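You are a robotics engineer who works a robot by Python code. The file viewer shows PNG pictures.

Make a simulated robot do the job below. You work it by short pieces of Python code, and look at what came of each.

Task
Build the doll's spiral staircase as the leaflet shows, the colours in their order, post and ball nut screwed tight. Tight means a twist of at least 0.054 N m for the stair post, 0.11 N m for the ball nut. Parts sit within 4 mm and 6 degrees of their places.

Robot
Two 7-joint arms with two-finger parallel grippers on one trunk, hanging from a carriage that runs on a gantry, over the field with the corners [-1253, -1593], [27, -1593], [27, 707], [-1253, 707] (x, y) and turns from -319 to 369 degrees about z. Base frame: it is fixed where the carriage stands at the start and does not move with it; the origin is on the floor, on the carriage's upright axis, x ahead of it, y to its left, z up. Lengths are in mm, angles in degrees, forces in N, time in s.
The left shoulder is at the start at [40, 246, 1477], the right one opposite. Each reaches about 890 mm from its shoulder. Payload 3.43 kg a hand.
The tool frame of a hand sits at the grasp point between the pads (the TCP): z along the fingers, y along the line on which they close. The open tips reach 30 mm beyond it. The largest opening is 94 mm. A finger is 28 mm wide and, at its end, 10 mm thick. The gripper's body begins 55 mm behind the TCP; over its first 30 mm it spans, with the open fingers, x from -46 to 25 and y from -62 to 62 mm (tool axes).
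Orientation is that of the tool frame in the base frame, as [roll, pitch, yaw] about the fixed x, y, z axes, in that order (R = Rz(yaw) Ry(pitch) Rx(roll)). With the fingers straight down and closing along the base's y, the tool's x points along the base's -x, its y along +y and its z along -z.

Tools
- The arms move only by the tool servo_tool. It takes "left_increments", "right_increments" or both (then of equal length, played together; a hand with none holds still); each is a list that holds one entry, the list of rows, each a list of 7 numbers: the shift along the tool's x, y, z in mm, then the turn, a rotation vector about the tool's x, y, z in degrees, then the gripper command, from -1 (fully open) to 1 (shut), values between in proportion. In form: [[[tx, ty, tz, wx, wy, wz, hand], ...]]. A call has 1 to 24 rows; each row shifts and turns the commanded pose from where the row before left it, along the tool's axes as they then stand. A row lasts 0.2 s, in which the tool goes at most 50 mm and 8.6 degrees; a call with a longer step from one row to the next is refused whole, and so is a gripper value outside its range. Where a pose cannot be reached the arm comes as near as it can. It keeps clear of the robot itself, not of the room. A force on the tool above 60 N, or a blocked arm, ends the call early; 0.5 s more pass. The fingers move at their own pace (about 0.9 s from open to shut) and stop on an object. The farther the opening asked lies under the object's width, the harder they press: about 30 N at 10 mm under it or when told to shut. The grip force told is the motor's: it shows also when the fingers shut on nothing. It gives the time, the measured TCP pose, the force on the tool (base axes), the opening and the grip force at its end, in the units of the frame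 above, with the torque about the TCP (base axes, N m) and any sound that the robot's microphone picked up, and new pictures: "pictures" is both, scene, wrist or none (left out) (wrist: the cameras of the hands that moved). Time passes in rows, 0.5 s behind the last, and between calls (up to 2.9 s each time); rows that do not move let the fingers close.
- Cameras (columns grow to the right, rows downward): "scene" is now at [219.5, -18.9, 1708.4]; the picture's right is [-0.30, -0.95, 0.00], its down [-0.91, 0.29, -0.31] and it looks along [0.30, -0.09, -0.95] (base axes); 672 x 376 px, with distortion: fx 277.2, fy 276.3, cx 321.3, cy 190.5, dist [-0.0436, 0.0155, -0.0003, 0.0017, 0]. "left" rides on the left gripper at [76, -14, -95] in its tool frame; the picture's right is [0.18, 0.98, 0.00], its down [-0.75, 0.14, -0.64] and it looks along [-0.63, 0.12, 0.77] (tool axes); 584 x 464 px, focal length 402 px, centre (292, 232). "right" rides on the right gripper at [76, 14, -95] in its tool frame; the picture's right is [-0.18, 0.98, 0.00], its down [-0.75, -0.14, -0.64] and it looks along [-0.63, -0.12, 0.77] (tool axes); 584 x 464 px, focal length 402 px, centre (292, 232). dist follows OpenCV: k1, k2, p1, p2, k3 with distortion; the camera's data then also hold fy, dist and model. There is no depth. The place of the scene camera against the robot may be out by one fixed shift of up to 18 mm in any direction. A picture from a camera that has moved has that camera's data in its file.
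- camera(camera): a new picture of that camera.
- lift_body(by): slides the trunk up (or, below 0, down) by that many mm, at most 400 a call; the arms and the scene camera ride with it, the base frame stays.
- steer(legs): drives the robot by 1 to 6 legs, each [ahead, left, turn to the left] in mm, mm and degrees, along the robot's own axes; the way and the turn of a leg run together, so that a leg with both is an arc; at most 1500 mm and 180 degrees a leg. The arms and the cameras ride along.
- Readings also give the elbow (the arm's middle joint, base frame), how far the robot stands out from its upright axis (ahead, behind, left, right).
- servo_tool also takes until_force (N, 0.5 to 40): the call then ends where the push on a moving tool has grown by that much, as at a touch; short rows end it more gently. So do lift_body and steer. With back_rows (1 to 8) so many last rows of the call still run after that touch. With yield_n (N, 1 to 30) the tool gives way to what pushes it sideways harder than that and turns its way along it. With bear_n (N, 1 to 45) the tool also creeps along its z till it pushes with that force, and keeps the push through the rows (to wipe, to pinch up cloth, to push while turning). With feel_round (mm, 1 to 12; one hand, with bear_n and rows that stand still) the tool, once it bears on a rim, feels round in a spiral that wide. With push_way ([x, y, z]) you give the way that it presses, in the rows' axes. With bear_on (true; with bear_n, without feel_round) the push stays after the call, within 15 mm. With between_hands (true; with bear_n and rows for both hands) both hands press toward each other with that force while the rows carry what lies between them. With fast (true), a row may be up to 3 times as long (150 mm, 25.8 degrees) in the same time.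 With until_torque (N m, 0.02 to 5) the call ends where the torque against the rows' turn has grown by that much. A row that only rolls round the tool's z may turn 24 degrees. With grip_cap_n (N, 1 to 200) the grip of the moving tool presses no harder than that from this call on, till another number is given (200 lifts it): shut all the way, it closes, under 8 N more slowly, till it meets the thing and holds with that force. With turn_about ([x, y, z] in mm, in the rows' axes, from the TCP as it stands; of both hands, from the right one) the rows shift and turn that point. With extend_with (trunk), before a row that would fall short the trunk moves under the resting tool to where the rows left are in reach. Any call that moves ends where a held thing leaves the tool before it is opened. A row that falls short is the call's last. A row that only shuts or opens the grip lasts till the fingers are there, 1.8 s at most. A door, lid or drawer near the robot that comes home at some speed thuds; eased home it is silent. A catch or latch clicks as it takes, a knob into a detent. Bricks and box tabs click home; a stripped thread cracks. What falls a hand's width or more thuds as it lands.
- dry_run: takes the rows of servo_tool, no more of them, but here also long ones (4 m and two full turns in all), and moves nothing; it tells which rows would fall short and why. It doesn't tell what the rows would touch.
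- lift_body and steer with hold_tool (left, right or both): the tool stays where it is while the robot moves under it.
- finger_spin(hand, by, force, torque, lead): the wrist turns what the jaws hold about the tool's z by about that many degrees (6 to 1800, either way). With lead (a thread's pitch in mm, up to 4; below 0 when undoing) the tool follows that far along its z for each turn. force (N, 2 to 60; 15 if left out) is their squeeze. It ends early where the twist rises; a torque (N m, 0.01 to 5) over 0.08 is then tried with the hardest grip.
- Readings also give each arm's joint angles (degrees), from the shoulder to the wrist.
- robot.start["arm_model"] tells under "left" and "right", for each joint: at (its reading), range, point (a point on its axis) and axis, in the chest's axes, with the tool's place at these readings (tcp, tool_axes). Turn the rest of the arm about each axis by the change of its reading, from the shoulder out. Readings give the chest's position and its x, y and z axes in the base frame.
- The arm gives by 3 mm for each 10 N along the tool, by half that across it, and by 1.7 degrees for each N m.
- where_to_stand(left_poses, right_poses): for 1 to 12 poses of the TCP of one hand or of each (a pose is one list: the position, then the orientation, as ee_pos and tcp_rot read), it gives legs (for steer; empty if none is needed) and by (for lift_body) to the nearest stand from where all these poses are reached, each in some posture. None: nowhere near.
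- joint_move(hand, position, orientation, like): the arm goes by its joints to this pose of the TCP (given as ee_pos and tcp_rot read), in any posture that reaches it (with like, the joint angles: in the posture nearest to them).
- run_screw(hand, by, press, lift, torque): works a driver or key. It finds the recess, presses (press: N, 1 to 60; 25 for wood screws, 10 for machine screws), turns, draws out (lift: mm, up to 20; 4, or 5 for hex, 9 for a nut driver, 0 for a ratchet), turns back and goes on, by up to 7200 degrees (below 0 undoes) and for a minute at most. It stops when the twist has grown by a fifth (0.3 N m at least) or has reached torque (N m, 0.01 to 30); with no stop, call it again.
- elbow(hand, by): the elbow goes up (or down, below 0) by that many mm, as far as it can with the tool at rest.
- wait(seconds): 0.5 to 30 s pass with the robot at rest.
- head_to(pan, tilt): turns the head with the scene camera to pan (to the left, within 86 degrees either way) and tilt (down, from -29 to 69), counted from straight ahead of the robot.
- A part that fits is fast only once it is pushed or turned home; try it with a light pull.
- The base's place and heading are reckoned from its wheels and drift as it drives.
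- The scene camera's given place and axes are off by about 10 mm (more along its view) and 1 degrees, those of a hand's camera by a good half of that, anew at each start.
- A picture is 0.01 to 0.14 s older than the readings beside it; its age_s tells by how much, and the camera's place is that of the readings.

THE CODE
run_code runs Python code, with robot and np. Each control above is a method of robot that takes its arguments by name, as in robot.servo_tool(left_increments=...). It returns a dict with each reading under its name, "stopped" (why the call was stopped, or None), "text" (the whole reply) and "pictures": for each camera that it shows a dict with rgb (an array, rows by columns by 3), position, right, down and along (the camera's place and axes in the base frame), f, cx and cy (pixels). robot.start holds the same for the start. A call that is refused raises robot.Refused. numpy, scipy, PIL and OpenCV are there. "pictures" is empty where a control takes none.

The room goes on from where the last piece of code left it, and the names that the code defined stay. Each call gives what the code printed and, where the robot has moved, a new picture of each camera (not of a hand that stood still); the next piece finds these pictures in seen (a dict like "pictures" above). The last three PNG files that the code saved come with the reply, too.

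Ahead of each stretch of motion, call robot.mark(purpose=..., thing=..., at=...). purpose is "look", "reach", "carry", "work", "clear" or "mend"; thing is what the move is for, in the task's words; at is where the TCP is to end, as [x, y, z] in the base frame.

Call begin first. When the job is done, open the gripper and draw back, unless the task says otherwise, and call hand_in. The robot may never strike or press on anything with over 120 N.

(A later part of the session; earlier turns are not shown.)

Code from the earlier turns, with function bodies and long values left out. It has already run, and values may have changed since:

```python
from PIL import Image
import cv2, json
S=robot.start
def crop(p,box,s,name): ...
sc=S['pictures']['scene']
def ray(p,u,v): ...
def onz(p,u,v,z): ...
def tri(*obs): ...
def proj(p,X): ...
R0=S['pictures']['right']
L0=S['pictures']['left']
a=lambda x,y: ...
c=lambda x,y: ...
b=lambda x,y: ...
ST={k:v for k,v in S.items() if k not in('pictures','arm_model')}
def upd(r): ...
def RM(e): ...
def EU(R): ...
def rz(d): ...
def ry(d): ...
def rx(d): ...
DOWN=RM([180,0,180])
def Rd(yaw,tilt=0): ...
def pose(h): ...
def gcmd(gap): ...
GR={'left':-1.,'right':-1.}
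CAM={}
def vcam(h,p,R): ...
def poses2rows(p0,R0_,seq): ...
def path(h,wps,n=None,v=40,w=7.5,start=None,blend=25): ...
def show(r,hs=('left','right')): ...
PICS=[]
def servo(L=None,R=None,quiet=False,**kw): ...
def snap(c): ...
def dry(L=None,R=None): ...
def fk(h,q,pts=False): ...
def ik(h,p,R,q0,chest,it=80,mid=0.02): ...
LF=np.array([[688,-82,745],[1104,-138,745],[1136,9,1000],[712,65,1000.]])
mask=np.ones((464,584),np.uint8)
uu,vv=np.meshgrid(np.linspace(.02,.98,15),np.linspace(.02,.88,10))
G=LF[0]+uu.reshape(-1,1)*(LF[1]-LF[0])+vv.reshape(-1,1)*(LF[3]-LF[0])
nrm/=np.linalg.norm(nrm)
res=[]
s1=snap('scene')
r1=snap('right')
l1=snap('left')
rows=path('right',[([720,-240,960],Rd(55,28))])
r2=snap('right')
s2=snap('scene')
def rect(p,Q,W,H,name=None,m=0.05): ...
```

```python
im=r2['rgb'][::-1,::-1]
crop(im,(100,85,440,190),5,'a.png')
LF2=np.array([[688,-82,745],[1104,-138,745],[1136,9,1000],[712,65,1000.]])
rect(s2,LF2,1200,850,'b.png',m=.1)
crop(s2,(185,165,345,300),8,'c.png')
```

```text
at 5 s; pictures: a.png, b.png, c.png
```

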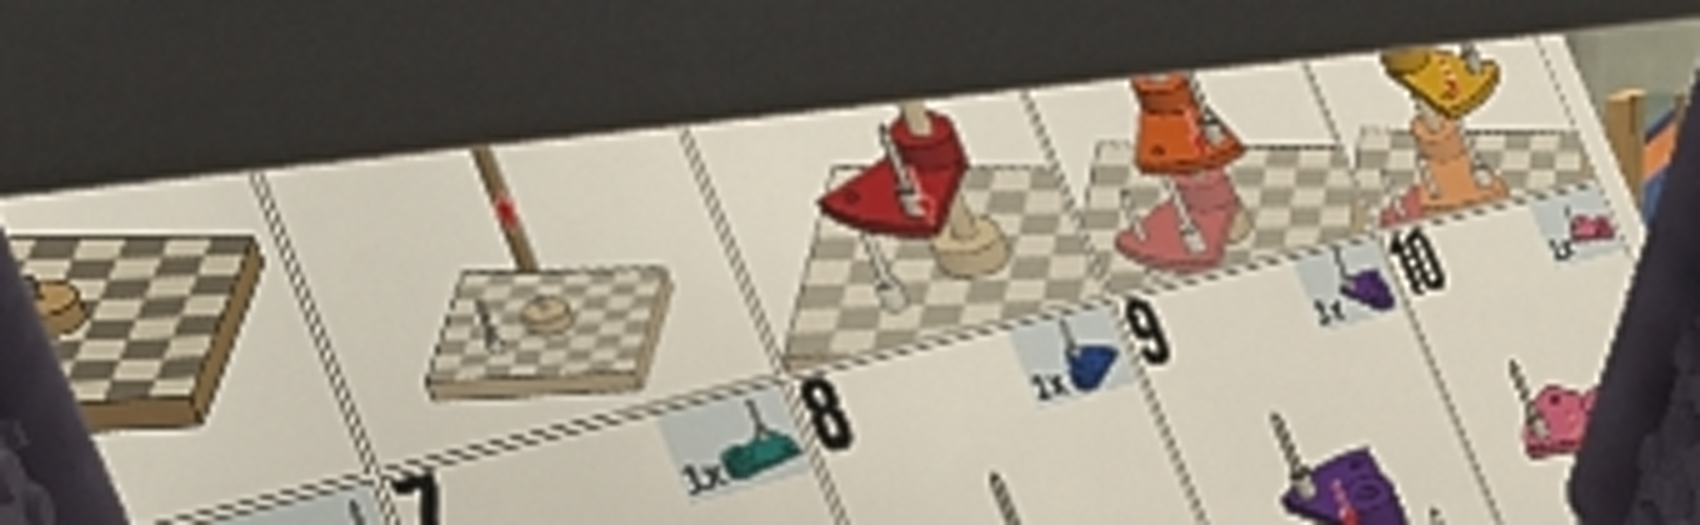

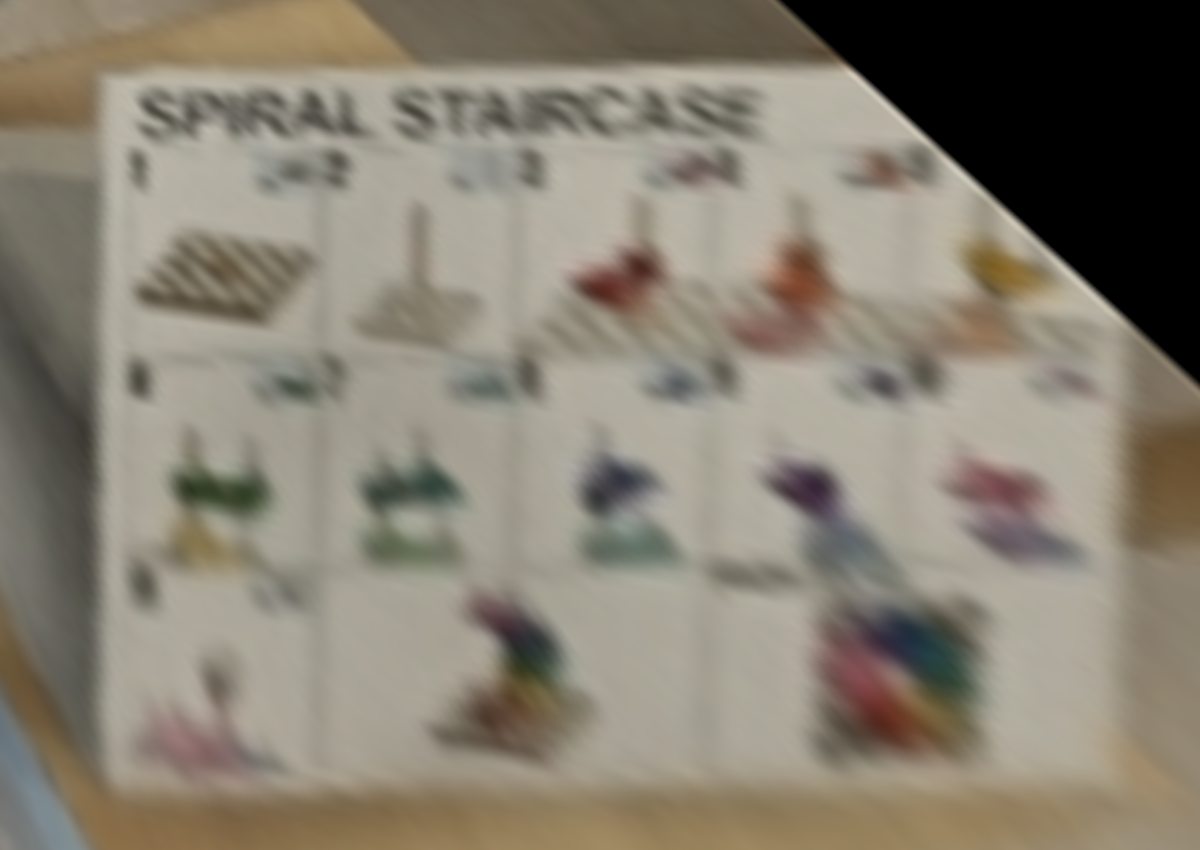

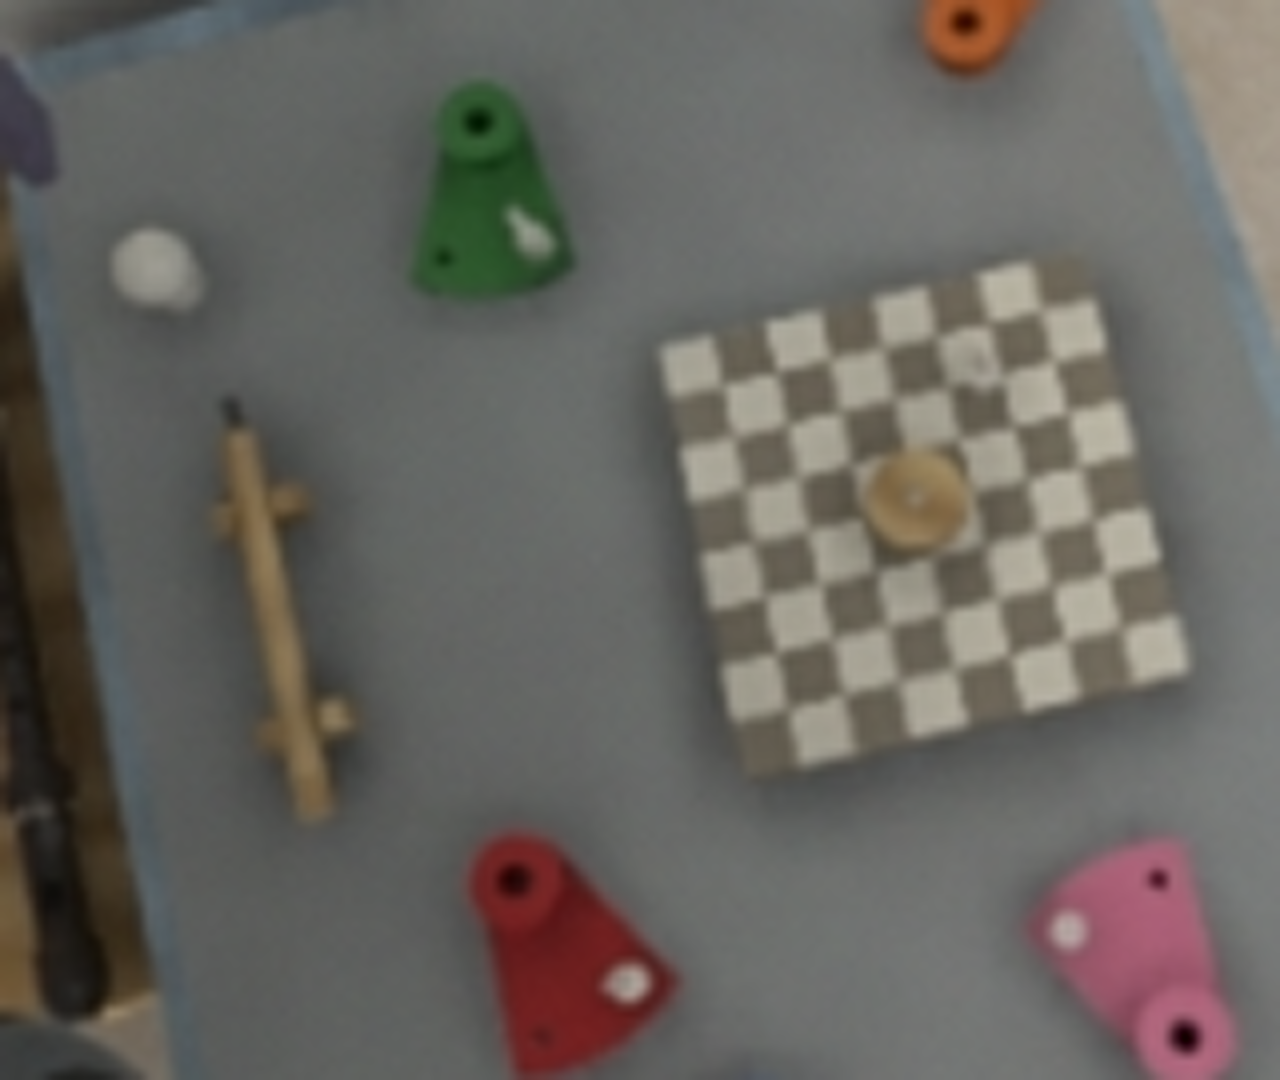

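```python
for i in (1,4,6,2,5):
    q=PICS[i];p,R=q['tcp'];C=np.array([q['right'],q['down'],q['along']]).T
    print(i,q['cam'],q['position'],p,R.T@(q['position']-p),np.round(R.T@C,4).T.tolist())
for i in (0,3,7): print(PICS[i]['position'],PICS[i]['right'].tolist(),PICS[i]['along'].tolist())
def board(p,box,s=6):
    x0,y0,x1,y1=box
    g=cv2.resize(cv2.cvtColor(np.ascontiguousarray(p['rgb'][y0:y1,x0:x1]),cv2.COLOR_RGB2GRAY),None,fx=s,fy=s,interpolation=cv2.INTER_CUBIC)
    return g
IJ=[(i,j) for i in range(1,8) for j in range(1,8)]
def corners(p,quad,win=2.5,skip=lambda i,j:(i-4)**2+(j-4)**2<2.5,s=4):
    "quad: pixels of board corners (i,j)=(0,0),(8,0),(8,8),(0,8); i along +x, j along +y"
    H=cv2.getPerspectiveTransform(np.float32([[0,0],[8,0],[8,8],[0,8]]),np.float32(quad))
    g=cv2.resize(cv2.cvtColor(np.ascontiguousarray(p['rgb']),cv2.COLOR_RGB2GRAY),None,fx=s,fy=s,interpolation=cv2.INTER_CUBIC)
    ij=np.float32([k for k in IJ if not skip(*k)])
    uv=cv2.perspectiveTransform(ij[None],H)[0]
    w=int(win*s)
    uv2=(cv2.cornerSubPix(g,np.float32((uv+.5)*s-.5).reshape(-1,1,2),(w,w),(-1,-1),(3,50,.001)).reshape(-1,2)+.5)/s-.5
    H2,m=cv2.findHomography(ij,uv2,cv2.RANSAC,0.35);m=m.ravel()>0
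    return ij[m],uv2[m]
c3=lambda x,y:(185+(x+.5)/8-.5,165+(y+.5)/8-.5)
ij0,uv0=corners(sc,[a(707,570),a(650,345),a(423,396),a(472,630)])
ij2,uv2=corners(s2,[c3(1190,672),c3(1085,250),c3(657,345),c3(745,778)])
print(len(ij0),len(ij2))
for z in(770,780,790,800):
  out=[]
  for p,ij,uv in((sc,ij0,uv0),(s2,ij2,uv2)):
    X=np.array([onz(p,*u,z) for u in uv])[:,:2]
    A=np.linalg.lstsq(np.c_[ij-4,np.ones(len(ij))],X,rcond=None)[0]
    out.append(A.ravel())
  print(z,*out)
crop(sc,(215,215,255,280),16,'a.png');crop(s2,(200,207,240,272),16,'b.png');crop(l1,(160,0,280,100),8,'c.png')
```

```text
1 right [ 480.6 -157.5 1162.9] [ 556.  -172.3 1068.2] [ 75.4  14.8 -94.7] [[-0.1847, 0.9828, -0.001], [-0.7536, -0.1423, -0.6417], [-0.6309, -0.1177, 0.7669]]
4 right [ 480.3 -157.5 1014.2] [ 556.  -170.   919.1] [ 75.7  12.5 -95.1] [[-0.1828, 0.9832, -0.0004], [-0.7537, -0.1404, -0.6419], [-0.6312, -0.1171, 0.7667]]
6 right [ 645.  -323.2 1007.5] [ 720.6 -240.9  959.2] [ 75.23  15.14 -94.51] [[-0.1838, 0.9829, -0.0002], [-0.7534, -0.141, -0.6423], [-0.6314, -0.1179, 0.7665]]
2 left [ 499.7  266.  1162.3] [ 576.9  281.3 1068.8] [ 77.04 -15.14 -93.66] [[0.1838, 0.9829, -0.0], [-0.7544, 0.141, -0.6411], [-0.6303, 0.1179, 0.7674]]
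5 left [ 500.7  266.2 1016.3] [577.9 281.6 920.6] [ 77.03 -15.23 -95.86] [[0.1849, 0.9827, -0.0012], [-0.7537, 0.141, -0.6419], [-0.6307, 0.1196, 0.7668]]
[ 219.5  -18.9 1708.4] [-0.3017, -0.9534, 0.0] [0.2994, -0.0947, -0.9494]
[ 219.6  -18.8 1558.9] [-0.3017, -0.9534, -0.0001] [0.2995, -0.0947, -0.9494]
[ 219.5  -18.8 1558.9] [-0.3017, -0.9534, -0.0001] [0.2995, -0.0947, -0.9494]
39 39
770 [ 19.99  -1.31   1.37  19.94 380.83  -1.17] [ 19.95  -1.3    1.4   19.91 380.02  -3.21]
780 [ 19.78  -1.3    1.36  19.73 379.11  -1.36] [ 19.7   -1.28   1.38  19.66 377.99  -3.41]
790 [ 19.56  -1.28   1.34  19.52 377.39  -1.55] [ 19.45  -1.27   1.36  19.4  375.96  -3.61]
800 [ 19.35  -1.27   1.33  19.3  375.67  -1.74] [ 19.19  -1.25   1.34  19.15 373.92  -3.8 ]
at 5 s; pictures: a.png, b.png, c.png
```

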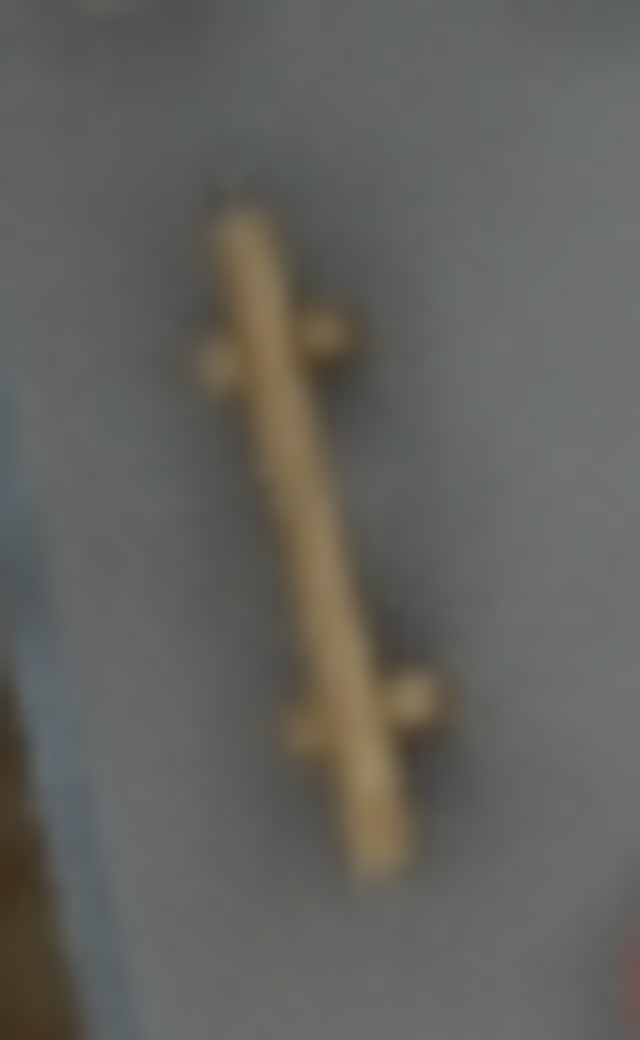

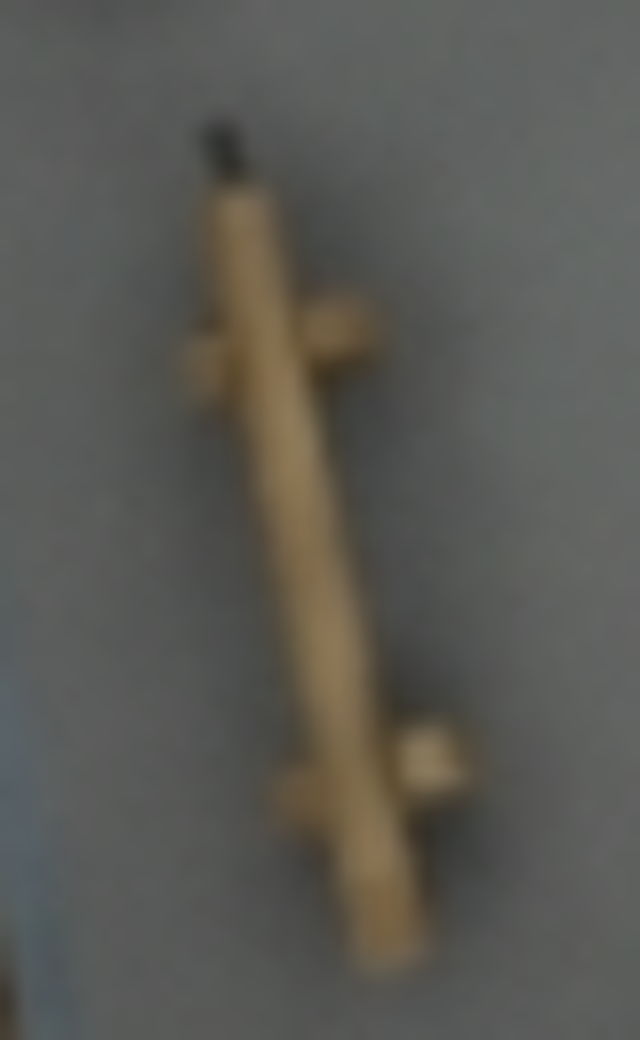

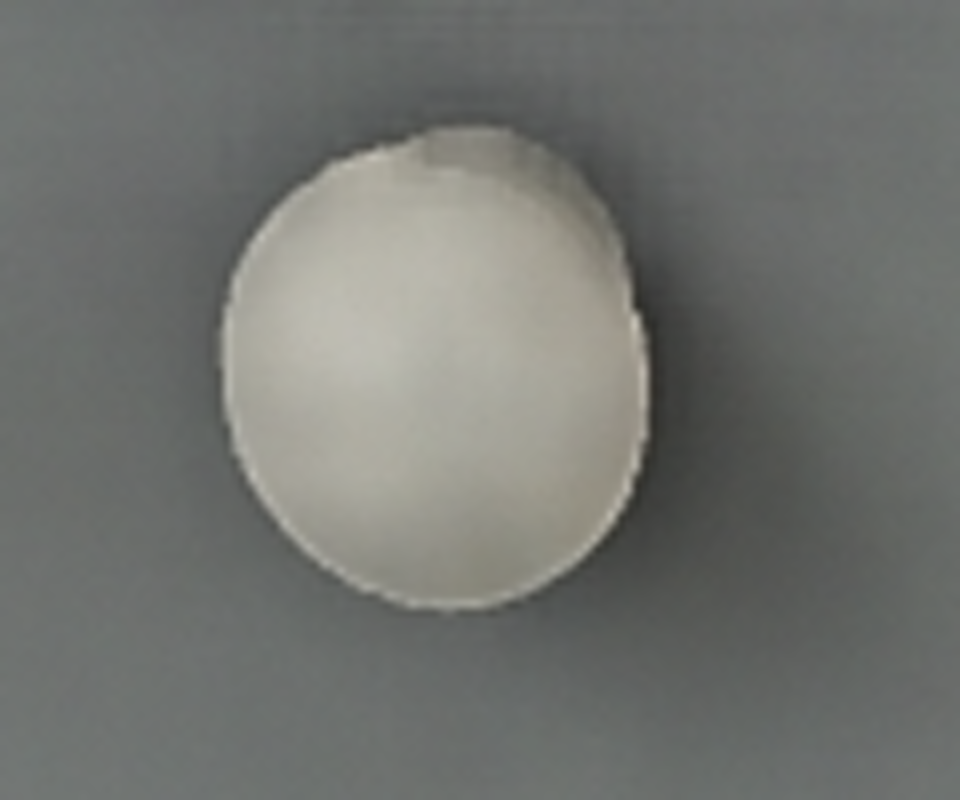

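```python
def gcrop(p,box,s,step=10,pts=None,gain=1):
    x0,y0,x1,y1=[int(v) for v in box];im=p['rgb'];H,W=im.shape[:2]
    pad=np.zeros((H+400,W+400,3),np.uint8);pad[200:200+H,200:200+W]=im
    c=cv2.resize(pad[y0+200:y1+200,x0+200:x1+200],None,fx=s,fy=s,interpolation=cv2.INTER_CUBIC)
    if gain!=1: c=np.clip(c*float(gain),0,255).astype(np.uint8)
    for x in range(-(-x0//step)*step,x1,step):
        X=int((x-x0+.5)*s);cv2.line(c,(X,0),(X,8),(255,255,0),1);cv2.putText(c,str(x),(X-10,20),0,.35,(255,255,0),1)
        for y in range(-(-y0//step)*step,y1,step): cv2.circle(c,(X,int((y-y0+.5)*s)),1,(255,255,0),-1)
    for y in range(-(-y0//step)*step,y1,step):
        Y=int((y-y0+.5)*s);cv2.putText(c,str(y),(0,Y+4),0,.35,(255,255,0),1)
    if pts is not None:
        for u,v in pts:
            if abs(u)<3000 and abs(v)<3000: cv2.circle(c,(int((u-x0+.5)*s),int((v-y0+.5)*s)),1,(0,255,255),-1)
    return c
def save(name,*ims):
    H=max(i.shape[0] for i in ims)
    Image.fromarray(np.hstack([np.pad(i,((0,H-i.shape[0]),(0,0),(0,0))) for i in ims])).save(name)
save('a.png',gcrop(R0,(120,165,200,265),8,gain=1.8),gcrop(R0,(410,115,490,215),8,gain=1.8))
save('b.png',gcrop(L0,(120,115,200,215),8,gain=1.8),gcrop(L0,(400,160,480,260),8,gain=1.8))
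save('c.png',gcrop(s1,(300,50,380,170),7,gain=1.8),gcrop(s2,(320,0,420,120),7,gain=1.8),gcrop(s2,(100,130,200,230),7,gain=1.8))
```

```text
at 5 s; pictures: a.png, b.png, c.png
```

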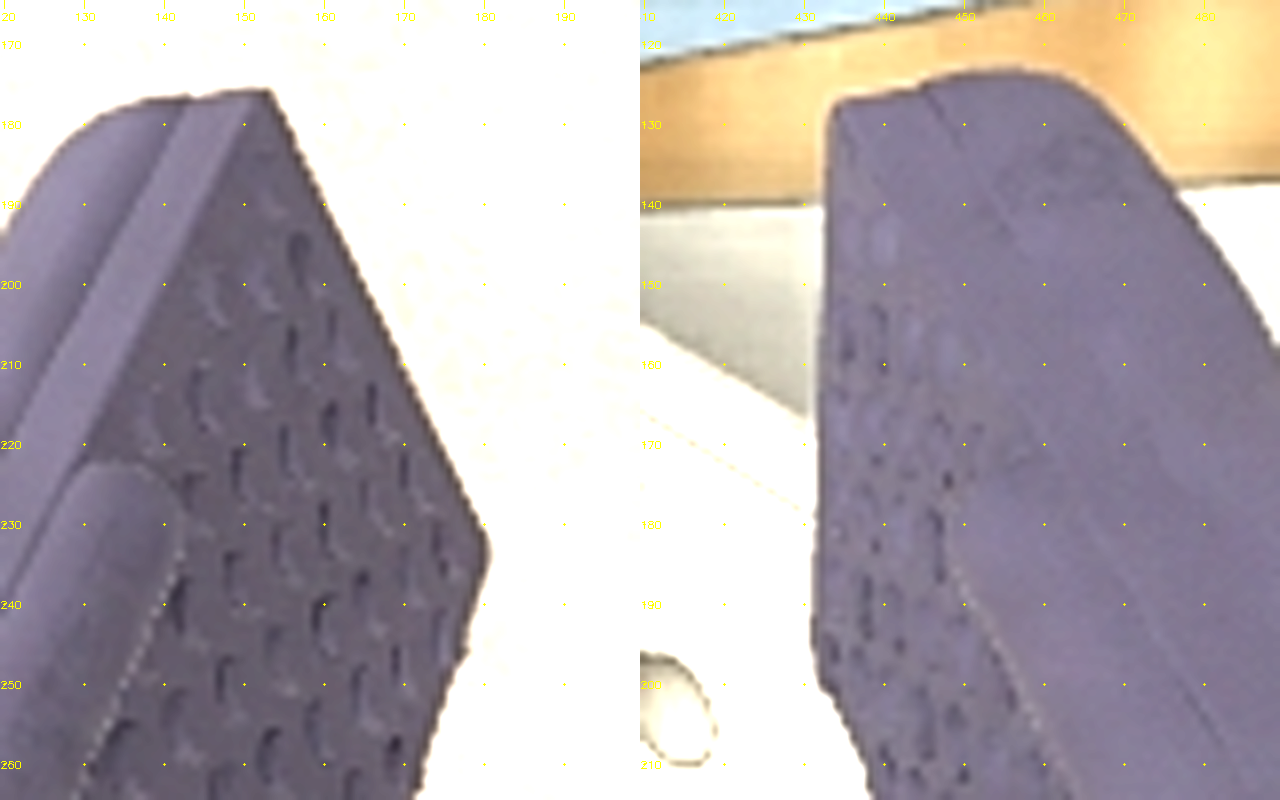

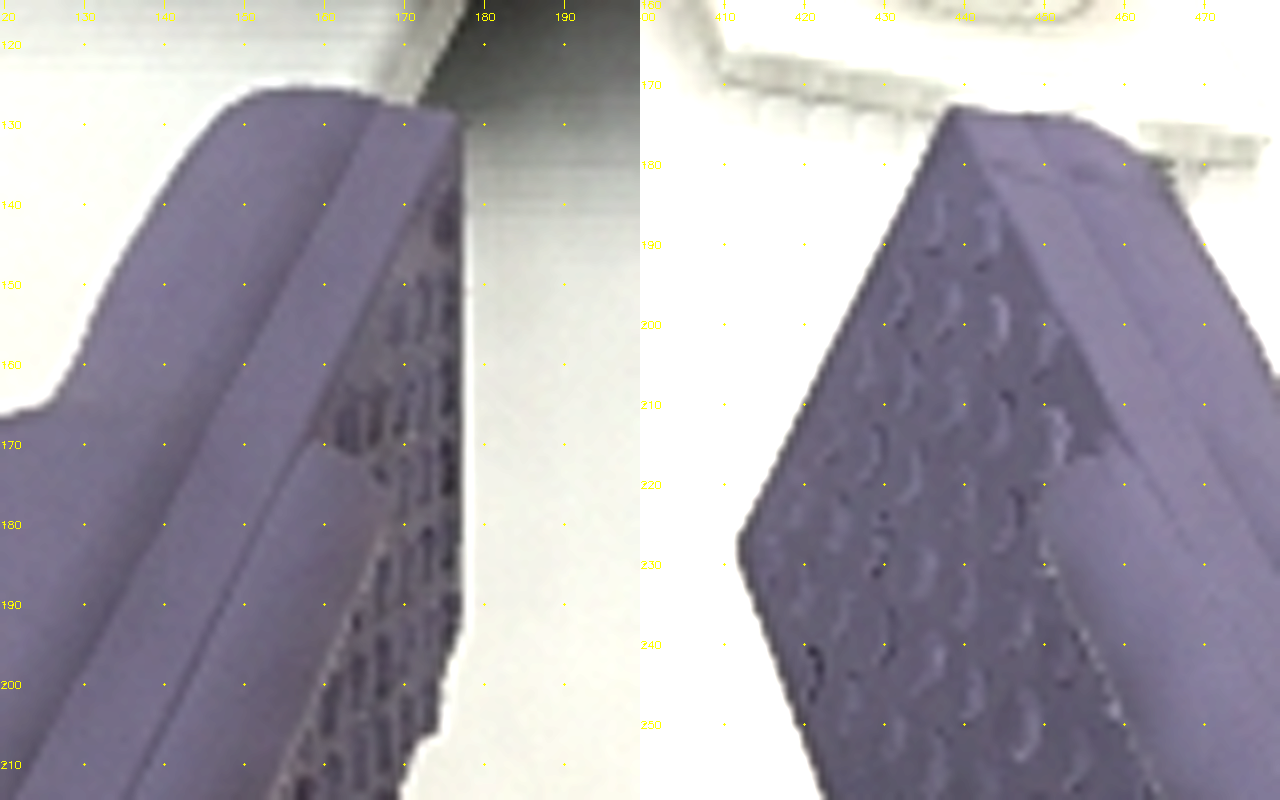

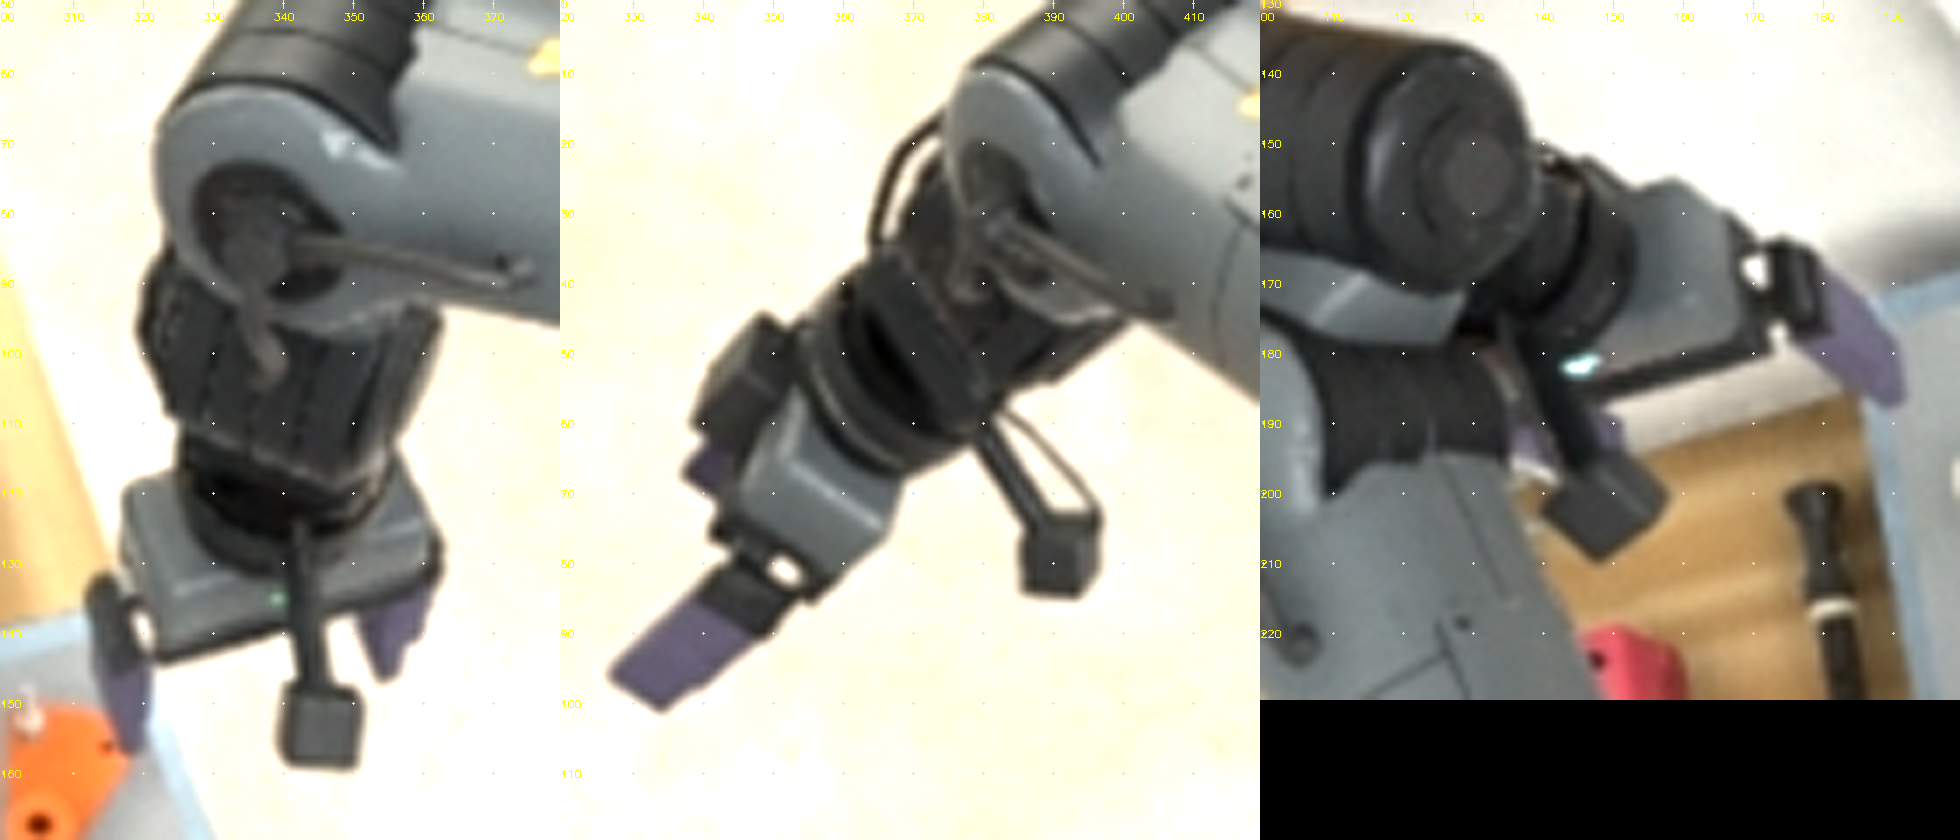

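```python
from scipy.optimize import least_squares
for h,s in(('left',1),('right',-1)):
    r_=np.array([0.1840*s,0.9829,0]);al=np.array([-0.6310,0.1181*s,0.7668]);r_/=np.linalg.norm(r_);al-=r_*(al@r_);al/=np.linalg.norm(al)
    CAM[h]=(np.array([75.7,-14.2*s,-95]),r_,np.cross(al,r_),al)
def Cmat(p):
    C=np.array([p['right'],p['down'],p['along']]).T;U,_,V=np.linalg.svd(C);return U@V
def toolof(p):
    o,r_,d,al=CAM[p['cam']];R=Cmat(p)@np.array([r_,d,al]);return np.array(p['position'])-R@o,R
COR={k:np.zeros(6) for k in('scene','left','right')}
def fix(p,cor=None,dp=None):
    "picture with corrected camera pose"
    if isinstance(p,int): p=PICS[p]
    cor=COR[p['cam']] if cor is None else cor
    C=Cmat(p);q=dict(p);q['position']=np.array(p['position'])+C@cor[:3]
    C=C@cv2.Rodrigues(np.radians(cor[3:]))[0]
    if dp is not None:
        q['position']=q['position']+dp[:3];C=cv2.Rodrigues(np.radians(dp[3:]))[0]@C
    q['right'],q['down'],q['along']=C.T;return q
def tcam(h,cor=None):
    q=vcam(h,np.zeros(3),np.eye(3));q['cam']=h;return fix(q,cor)
FING=[('right',93.9,[(153,175.5),(181.3,233.3),(433.3,126.5),(431,198)]),('left',93.9,[(177.5,128.3),(177,193.5),(438,172),(411,228)])]
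OBS=[];BRD=[];PT={}
def ob(name,*l,sig=.6):
    for i,u,v in l: OBS.append((name,i,u,v,sig))
BRD+=[(0,ij0,uv0,0),(7,ij2,uv2,0)]
BP={0:np.array([385,-5,784,-3.9])};GL=np.array([20.,13.5,30.,0.])
def bpts(ij,bp,sq): return np.c_[((ij-4)*sq)@rz(bp[3])[:2,:2].T+bp[:2],np.full(len(ij),bp[2])]
DP={}
def BA(verbose=True):
    global GL
    names=sorted({o[0] for o in OBS});pics=sorted({o[1] for o in OBS}|{b_[0] for b_ in BRD});bs=sorted(BP)
    for n in names:
        if n not in PT: PT[n]=tri(*[(fix(o[1]),o[2],o[3]) for o in OBS if o[0]==n])[0]
    cams=['scene','left','right']
    x0=np.r_[np.concatenate([COR[c_] for c_ in cams]),GL,np.concatenate([BP[k] for k in bs]),np.concatenate([PT[n] for n in names]),np.concatenate([DP.get(i,np.zeros(6)) for i in pics])]
    o1=22;o2=o1+4*len(bs);o3=o2+3*len(names)
    byp={i:[o for o in OBS if o[1]==i] for i in pics}
    def block(x,i):
        k=pics.index(i);ci=cams.index(PICS[i]['cam']);dp=x[o3+6*k:o3+6*k+6]
        q=fix(PICS[i],x[6*ci:6*ci+6],dp);r=[dp/np.array([.35,.35,.35,.05,.05,.05])]
        if byp[i]:
            X=np.array([x[o2+3*names.index(o[0]):][:3] for o in byp[i]]);O=np.array([o[2:] for o in byp[i]])
            r.append(((proj(q,X)-O[:,:2])/O[:,2:3]).ravel())
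        for j,ij,uv,bk in BRD:
            if j==i:
                bp=x[o1+4*bs.index(bk):][:4].copy();bp[2]=x[o1+2]
                r.append((proj(q,bpts(ij,bp,x[18]))-uv).ravel()/.35)
        return np.concatenate(r)
    def head(x):
        r=[x[:6]/[12,12,15,.8,.8,.8],x[6:12]/[3,3,5,.5,.5,.5],x[12:18]/[3,3,5,.5,.5,.5],(x[18:22]-[20,14,30,0])/[.5,1,.5,.5],[x[o1+4*k+2]-x[o1+2] for k in range(len(bs))]]
        for h,g,uv in FING:
            ci=cams.index(h);w,z,e=x[19:22];y=g/2+e
            ok=[k for k in range(4) if uv[k] is not None]
            r.append((proj(tcam(h,x[6*ci:6*ci+6]),np.array([[w,-y,z],[-w,-y,z],[w,y,z],[-w,y,z]])[ok])-np.array([uv[k] for k in ok])).ravel()/.7)
        return np.concatenate(r)
    f=lambda x:np.concatenate([head(x)]+[block(x,i) for i in pics])
    def jac(x):
        out=[]
        for fn,idx in [(head,range(o2))]+[((lambda x,i=i:block(x,i)),list(range(6*cams.index(PICS[i]['cam']),6*cams.index(PICS[i]['cam'])+6))+[18]+list(range(o1,o2))+[o2+3*names.index(o[0])+d for o in byp[i] for d in range(3)]+list(range(o3+6*pics.index(i),o3+6*pics.index(i)+6))) for i in pics]:
            r0=fn(x);J=np.zeros((len(r0),len(x)))
            for k in idx:
                y=x.copy();y[k]+=1e-4;J[:,k]=(fn(y)-r0)/1e-4
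            out.append(J)
        return np.vstack(out)
    s=least_squares(f,x0,jac,loss='soft_l1',f_scale=2,x_scale='jac',max_nfev=40);x=s.x
    sd=np.sqrt(np.diag(np.linalg.pinv(s.jac.T@s.jac)))
    for k,c_ in enumerate(cams): COR[c_]=x[6*k:6*k+6];print(c_,COR[c_],'+-',sd[6*k:6*k+6])
    GL=x[18:22];print('sq,fw,fz,e',GL,sd[18:22])
    for k,b_ in enumerate(bs): BP[b_]=x[o1+4*k:o1+4*k+4];print('board',b_,BP[b_],sd[o1+4*k:o1+4*k+4])
    for k,n in enumerate(names):
        PT[n]=x[o2+3*k:o2+3*k+3]
        if verbose: print(n,PT[n],sd[o2+3*k:o2+3*k+3])
    for k,i in enumerate(pics):
        DP[i]=x[o3+6*k:o3+6*k+6];r=block(x,i)[6:]
        if verbose: print('pic',i,PICS[i]['cam'],DP[i],'rms %.2f max %.2f'%(np.sqrt((r**2).mean()),np.abs(r).max()))
    print('fing',head(x)[22+len(bs):])
def blob(p,u,v,r=3,dark=True):
    "centroid of a dark or bright spot"
    g=p['rgb'].astype(float).max(2) if dark else p['rgb'].astype(float).min(2)
    Y,X=np.mgrid[:g.shape[0],:g.shape[1]]
    for _ in range(4):
        d=np.hypot(X-u,Y-v);m=d<=r;bg=np.median(g[(d>r-.7)&(d<=r+.7)])
        w=(bg-g[m]) if dark else (g[m]-bg);w=np.clip(w-.2*w.max(),0,.45*w.max())
        u,v=(w*X[m]).sum()/w.sum(),(w*Y[m]).sum()/w.sum()
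    return float(u),float(v)
ob('orange_hub',(0,*blob(sc,*a(587,220))),(7,*blob(s2,*c3(965,22))),(1,*blob(R0,*c(301,43),11)),(4,*blob(r1,456,74.5,16)))
ob('orange_hole',(0,*blob(sc,*a(627,171),2)),(1,*blob(R0,*c(158,178),6)),(4,*blob(r1,379.5,131.5,9)))
ob('matR',(1,*c(107,362)),(4,351,205),sig=1)
ob('matL',(2,278,103),(5,274,182),sig=1)
ob('tabL',(0,*a(63,243)),(2,288.5,120),(5,286.5,201),sig=1.2)
ob('leaf',(0,*b(598,1012)),(1,*c(262,430)),(4,421,229),(6,437.5,13),sig=1.5)
ob('ball',(0,*a(152,353)),(7,*c3(150,265)),(5,160+435/8-.5,378/8-.5))
for o in OBS: print(o)
BA()
```

```text
('orange_hub', 0, 306.9560032894737, 183.75041118421055, 0.6)
('orange_hub', 7, 305.2277156261277, 167.27017923733908, 0.6)
('orange_hub', 1, 399.79666892618735, 14.231760510455196, 0.6)
('orange_hub', 4, 455.35685664103994, 74.67247562655784, 0.6)
('orange_hole', 0, 314.8465909090909, 173.60795454545456, 0.6)
('orange_hole', 1, 352.27149746238734, 58.76236747521087, 0.6)
('orange_hole', 4, 379.01509695540227, 131.0388001656434, 0.6)
('matR', 1, 335.3333333333333, 120.33333333333333, 1)
('matR', 4, 351, 205, 1)
('matL', 2, 278, 103, 1)
('matL', 5, 274, 182, 1)
('tabL', 0, 202.2, 188.2, 1.2)
('tabL', 2, 288.5, 120, 1.2)
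('tabL', 5, 286.5, 201, 1.2)
('leaf', 0, 300.0, 154.14285714285714, 1.5)
('leaf', 1, 387.0, 143.0, 1.5)
('leaf', 4, 421, 229, 1.5)
('leaf', 6, 437.5, 13, 1.5)
('ball', 0, 220.0, 210.2, 0.6)
('ball', 7, 203.3125, 197.6875, 0.6)
('ball', 5, 213.875, 46.75, 0.6)
scene [ -3.27 -16.48 -10.49   0.17   0.62   0.21] +- [ 6.19  6.08 10.29  0.36  0.36  0.36]
left [-4.62 -2.46 -5.96  0.07 -0.1   0.1 ] +- [0.99 1.14 1.48 0.41 0.34 0.16]
right [-0.84 -4.27  3.52  0.26 -0.07  0.03] +- [0.71 0.81 1.35 0.29 0.25 0.16]
sq,fw,fz,e [20.14 13.63 29.88  0.28] [0.34 0.17 0.5  0.44]
board 0 [394.49 -12.15 778.44  -4.21] [ 4.68  2.41 17.24  0.39]
ball [562.63 232.16 797.24] [2.93 1.35 9.11]
leaf [697.65 -94.45 761.74] [1.27 1.38 2.46]
matL [653.55 276.82 774.82] [5.11 1.37 7.48]
matR [ 661.08 -147.05  764.03] [4.2  1.1  5.88]
orange_hole [ 601.42 -124.6   770.7 ] [2.94 1.08 5.19]
orange_hub [569.23 -83.4  782.92] [2.22 1.57 4.62]
tabL [672.84 289.72 768.17] [5.45 1.68 7.62]
pic 0 scene [-0.04 -0.05 -0.01 -0.02  0.02 -0.  ] rms 0.32 max 0.71
pic 1 right [ 0.   -0.01 -0.   -0.    0.    0.  ] rms 0.20 max 0.38
pic 2 left [ 0.02  0.06  0.01  0.01 -0.    0.  ] rms 0.43 max 0.75
pic 4 right [ 0.03  0.06  0.04  0.01 -0.01  0.  ] rms 0.28 max 0.76
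pic 5 left [-0.04 -0.08 -0.02 -0.01  0.   -0.  ] rms 0.23 max 0.52
pic 6 right [-0.02 -0.03 -0.04 -0.01  0.    0.  ] rms 0.32 max 0.44
pic 7 scene [ 0.05  0.05  0.01  0.01 -0.02  0.  ] rms 0.29 max 0.81
fing [ 0.05 -1.18 -0.    1.23  0.18  1.18 -0.37 -1.4  -0.27  0.03  0.25  0.01  0.15 -0.25 -0.2   0.22]
at 5 s; pictures: none, as the robot has not moved
```

```python
d16=lambda x,y:(200+(x+.5)/16-.5,207+(y+.5)/16-.5)
for z in (775,790):
    print(z,[onz(fix(7),*d16(*u),z) for u in((218,120),(238,185),(385,972),(265,345),(360,775))])
ch=[0,0,1329]
qL=ST['left_joint angles'];qR=ST['right_joint angles']
for p,R in(([500,250,900],Rd(-90)),([400,217,870],Rd(180)),([400,217,800],Rd(180))):
    qL,e=ik('left',p,R,qL,ch);print(qL,e)
def Rh(head,dip=0):
    "fingers level toward heading (dipping by dip), camera on top"
    return Rd(head,-(90-dip)+180) if False else rz(head)@ry(-(90-dip))@rz(180)@DOWN
print(Rh(0))
for hd in(0,-30,-45,-60,-90,-120):
    q,e=ik('left',[394,-12,900],Rh(hd),qL,ch);print(hd,q,round(e,1),fk('left',q,True)[2][3:6].round()+ch)
for yaw in(0,45,90,135,180):
    print(yaw,ik('right',[394,-12,1020],Rd(yaw),qR,ch),ik('right',[394,-12,930],Rd(yaw),qR,ch))
```

```text
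775 [array([511.79, 220.08, 775.  ]), array([498.46, 218.91, 775.  ]), array([351.4 , 222.04, 775.  ]), array([467.41, 220.01, 775.  ]), array([386.12, 219.2 , 775.  ])]
790 [array([506.54, 215.58, 790.  ]), array([493.46, 214.43, 790.  ]), array([349.16, 217.51, 790.  ]), array([462.99, 215.51, 790.  ]), array([383.23, 214.72, 790.  ])]
[  17.22  -10.19   18.93   92.02  -44.74 -111.32  -62.91] 8.326020449725959e-14
[  -0.05  -15.89   16.71  107.84  -50.1  -109.96 -149.  ] 6.910073715292039e-14
[  -1.37   -5.95   10.62   96.66  -53.18  -97.   -137.83] 3.7052589579684625e-13
[[ 0. -0.  1.]
 [-0. -1. -0.]
 [ 1. -0. -0.]]
0 [   3.18    5.98  -78.43   82.63   77.79   -1.62 -166.78] 0.0 [[ 65. 251. 990.]
 [126. -12. 898.]
 [204. -12. 900.]]
-30 [  -0.93   24.53  -66.14   98.33   37.87    6.19 -164.06] 0.0 [[  47.  361. 1009.]
 [ 161.  120.  908.]
 [ 229.   83.  900.]]
-45 [  -4.76   27.24  -51.54   99.96   10.45   12.29 -164.9 ] 0.0 [[  33.  379. 1016.]
 [ 203.  173.  916.]
 [ 260.  122.  900.]]
-60 [  -2.37   27.8   -42.49   97.    -13.42   18.18 -165.36] 0.0 [[  50.  385. 1019.]
 [ 256.  214.  924.]
 [ 299.  153.  900.]]
-90 [  20.08   29.32  -51.38   80.83  -42.48   36.3  -167.01] 0.0 [[ 164.  391. 1047.]
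 [ 384.  241.  945.]
 [ 394.  178.  900.]]
-120 [ 170.    147.    140.26   83.52  -84.     31.41 -172.  ] 367.5 [[  12.  414. 1034.]
 [ 197.  299.  850.]
 [ 148.  245.  822.]]
0 (array([ 87.02,  13.49, -94.06, 104.97, -84.  ,  -4.2 , 172.  ]), np.float64(34.73966767160427)) (array([ 73.31,  12.98, -93.71,  96.64, -84.  , -17.01, 172.  ]), np.float64(4.852078999433088))
45 (array([  95.02,   12.42, -103.28,  106.42,  -76.93,    1.3 ,  138.57]), np.float64(2.8451104967686553e-13)) (array([  81.19,   11.81, -103.59,   98.38,  -75.97,  -10.75,  131.26]), np.float64(1.413742861241436e-13))
90 (array([  98.17,   11.65, -106.86,  107.01,  -73.17,    3.28,   94.66]), np.float64(1.3329433387643222e-13)) (array([  85.18,   10.7 , -108.56,   99.23,  -71.49,   -7.73,   88.03]), np.float64(1.328809566422233e-13))
135 (array([ 101.23,   10.71, -110.35,  107.59,  -69.39,    5.15,   50.82]), np.float64(1.4680581380471643e-13)) (array([  88.75,    9.39, -113.  ,   99.97,  -67.3 ,   -5.12,   44.79]), np.float64(2.113768548510295e-13))
180 (array([ 104.31,    9.57, -113.84,  108.15,  -65.45,    6.98,    7.11]), np.float64(2.064393160517812e-13)) (array([  92.18,    7.84, -117.28,  100.68,  -63.06,   -2.68,    1.66]), np.float64(1.5447479828367666e-13))
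at 5 s; pictures: none, as the robot has not moved
```

```python
def rawpose(h): return np.array(ST[h+'_ee_pos'],float),RM(ST[h+'_tcp_rot'])
def pose(h):
    p=dict(robot.camera(camera=h)['pictures'][h]);p['cam']=h;return toolof(p)
def snap(c):
    r=robot.camera(camera=c);p=r['pictures'][c];p['cam']=c
    if c!='scene': p['tcp']=toolof(p);p['gap']=ST[c+'_finger_gap']
    p['st']=dict(ST);PICS.append(p);print('pic',len(PICS)-1,c,*((p['tcp'][0],EU(p['tcp'][1])) if c!='scene' else ()));return p
def both(wl,wr,**kw):
    sl,sr=pose('left'),pose('right')
    n=max(len(path('left',wl,start=sl,**kw)),len(path('right',wr,start=sr,**kw)))
    return path('left',wl,n,start=sl,**kw),path('right',wr,n,start=sr,**kw)
print([pose('right')[0] for _ in range(3)])
L,R=both([([500,255,915],Rd(-100),gcmd(50))],[([530,-120,1000],Rd(135))])
dry(L,R)
robot.mark(purpose='reach',thing='stair post',at=[415,217,802])
servo(L,R)
snap('left');snap('right');snap('scene');
```

```text
[array([ 720.19, -239.8 ,  959.04]), array([ 720.19, -239.8 ,  959.04]), array([ 720.19, -239.8 ,  959.04])]
left hand would fall short: row 2, 3, 4, 5, 6, 7, 8, 9, 10, 11, 12, 13, 14, 15 (row 2: the arm would meet the robot's body; short by 6.0 mm and 7.0 degrees; another posture of the arm reaches the last pose; with extend_with the robot looks for a place from which the rows are in reach)
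t 5.8 stopped: None
  left ('ee_pos', [577.0, 280.4, 919.3]) ('tcp_rot', [179.8, 0.0, 178.6]) ('wrist_force', [-0.5, 0.3, -0.3]) ('ft_torque', [0.0, 0.0, -0.01]) ('finger_gap', 50.3) ('grip_force', 0.0) ('joint angles', [30.6, -3.4, 18.8, 74.8, -44.0, -108.0, 26.5])
  right ('ee_pos', [701.3, -227.5, 963.4]) ('tcp_rot', [-178.0, 25.6, -115.9]) ('wrist_force', [-0.6, -0.3, -0.6]) ('ft_torque', [0.0, -0.01, -0.02]) ('finger_gap', 93.9) ('grip_force', 0.0) ('joint angles', [84.6, 23.7, -108.8, 43.6, -49.1, 25.8, 56.1])
  chest [0.9, -0.1, 1329.2] {'left hand out of reach, approached as far as the arm can': "row 2 (row 2: the arm would meet the robot's body; short by 6.0 mm and 7.0 degrees)", "left joints allow a turn about the tool's z of": [0.0, -230.0], "right joints allow a turn about the tool's z of": [160.0, -260.0]}
pic 8 left [574.86 281.04 920.76] [179.85   0.09 178.71]
pic 9 right [ 700.67 -228.4   964.72] [-178.07   25.55 -115.9 ]
pic 10 scene
at 6 s; pictures: scene, right, left
```

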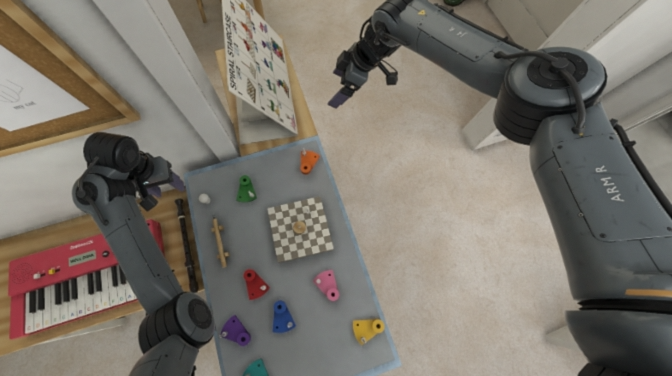

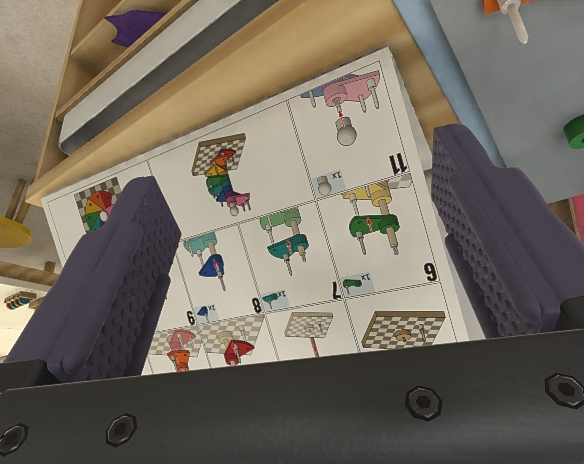

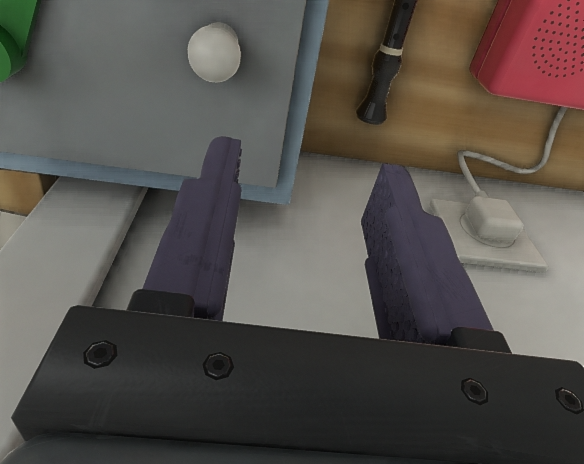

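```python
def dry(L=None,R=None,q=False):
    kw={}
    if L is not None: kw['left_increments']=[L]
    if R is not None: kw['right_increments']=[R]
    r=robot.dry_run(**kw);t=r['text']
    if not q: print(t)
    dry.last=r
    return t.startswith('every row is in reach')
def dw(h,wps,q=False):
    rows=poses2rows(*pose(h),[(np.array(w[0],float),w[1],GR[h]) for w in wps])
    return dry(**{h[0].upper():rows},q=q)
for sg in(-1,1):
  for hd in(-45,-60,-90):
    print(sg,hd)
    dw('left',[([545,265,860],Rd(sg*10)),([490,240,860],Rd(sg*100)),([418,217,860],Rd(sg*180)),([418,217,802],Rd(180)),([418,217,860],Rd(180)),([394,-12,900],Rh(hd))])
print(dry.last)
```

```text
-1 -45
every row is in reach
-1 -60
left hand would fall short: row 6 (row 6: the arm would meet the robot's body; short by 204.0 mm and 91.0 degrees; another posture of the arm reaches the last pose; with extend_with the robot looks for a place from which the rows are in reach)
-1 -90
left hand would fall short: row 6 (row 6: the arm would meet the robot's body; short by 216.0 mm and 111.0 degrees; another posture of the arm reaches the last pose; with extend_with the robot looks for a place from which the rows are in reach)
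1 -45
left hand would fall short: row 6 (row 6: the arm would meet the robot's body; short by 177.0 mm and 75.0 degrees; another posture of the arm reaches the last pose; with extend_with the robot looks for a place from which the rows are in reach)
1 -60
left hand would fall short: row 6 (row 6: the arm would meet the robot's body; short by 184.0 mm and 82.0 degrees; another posture of the arm reaches the last pose; with extend_with the robot looks for a place from which the rows are in reach)
1 -90
left hand would fall short: row 6 (row 6: the arm would meet the robot's body; short by 189.0 mm and 97.0 degrees; another posture of the arm reaches the last pose; with extend_with the robot looks for a place from which the rows are in reach)
{'stopped': None, 'text': "left hand would fall short: row 6 (row 6: the arm would meet the robot's body; short by 189.0 mm and 97.0 degrees; another posture of the arm reaches the last pose; with extend_with the robot looks for a place from which the rows are in reach)", 'left hand would fall short': "row 6 (row 6: the arm would meet the robot's body; short by 189.0 mm and 97.0 degrees; another posture of the arm reaches the last pose; with extend_with the robot looks for a place from which the rows are in reach)", 'pictures': {}}
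at 6 s; pictures: scene
```

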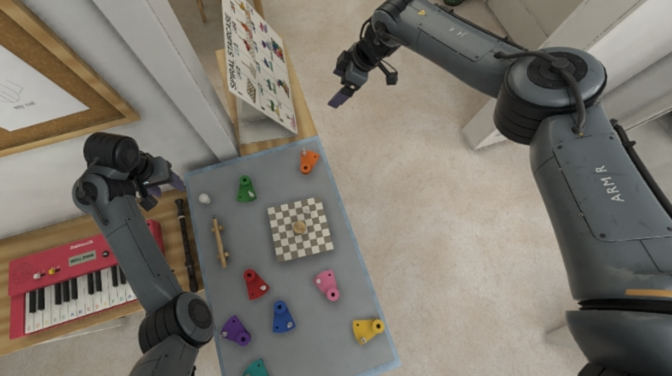

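```python
w1=[([555,270,905],ry(-14)@Rd(-5),gcmd(50)),([500,250,895],ry(-14)@Rd(-100))]
for hd in(-30,-45,-60):
    dw('left',w1+[([418,217,860],Rd(180)),([418,217,802],Rd(180)),([418,217,860],Rd(180,-15)),([394,-12,900],Rh(hd))])
L,R=both(w1,[([530,-120,1000],Rd(135))])
if dry(L,R):
    servo(L,R)
    snap('left');snap('right');snap('scene');
```

```text
left hand would fall short: row 3 (row 3: the arm would meet the robot's body; short by 76.0 mm and 65.0 degrees; another posture of the arm reaches the last pose; with extend_with the robot looks for a place from which the rows are in reach)
left hand would fall short: row 3 (row 3: the arm would meet the robot's body; short by 76.0 mm and 65.0 degrees; another posture of the arm reaches the last pose; with extend_with the robot looks for a place from which the rows are in reach)
left hand would fall short: row 3 (row 3: the arm would meet the robot's body; short by 76.0 mm and 65.0 degrees; another posture of the arm reaches the last pose; with extend_with the robot looks for a place from which the rows are in reach)
every row is in reach
t 9.5 stopped: None
  left ('ee_pos', [500.0, 250.3, 893.0]) ('tcp_rot', [166.1, -2.5, 80.2]) ('wrist_force', [-1.0, -0.3, 0.0]) ('ft_torque', [0.02, -0.03, 0.03]) ('finger_gap', 50.3) ('grip_force', 0.1) ('joint angles', [12.9, -8.4, 20.6, 97.0, -68.4, -98.0, -52.8])
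  right ('ee_pos', [530.4, -120.1, 998.4]) ('tcp_rot', [-179.8, -0.1, -44.8]) ('wrist_force', [0.5, 0.1, 0.2]) ('ft_torque', [0.02, 0.0, 0.0]) ('finger_gap', 93.9) ('grip_force', 0.1) ('joint angles', [105.0, 17.0, -125.4, 88.2, -59.3, 15.0, 25.8])
  chest [0.2, -0.4, 1326.8] {"left joints allow a turn about the tool's z of": [130.0, -330.0], "right joints allow a turn about the tool's z of": [150.0, -210.0]}
pic 11 left [501.58 249.75 893.47] [166.14  -2.49  80.19]
pic 12 right [ 529.22 -118.37  999.1 ] [-179.82   -0.11  -44.97]
pic 13 scene
at 9 s; pictures: scene, right, left
```

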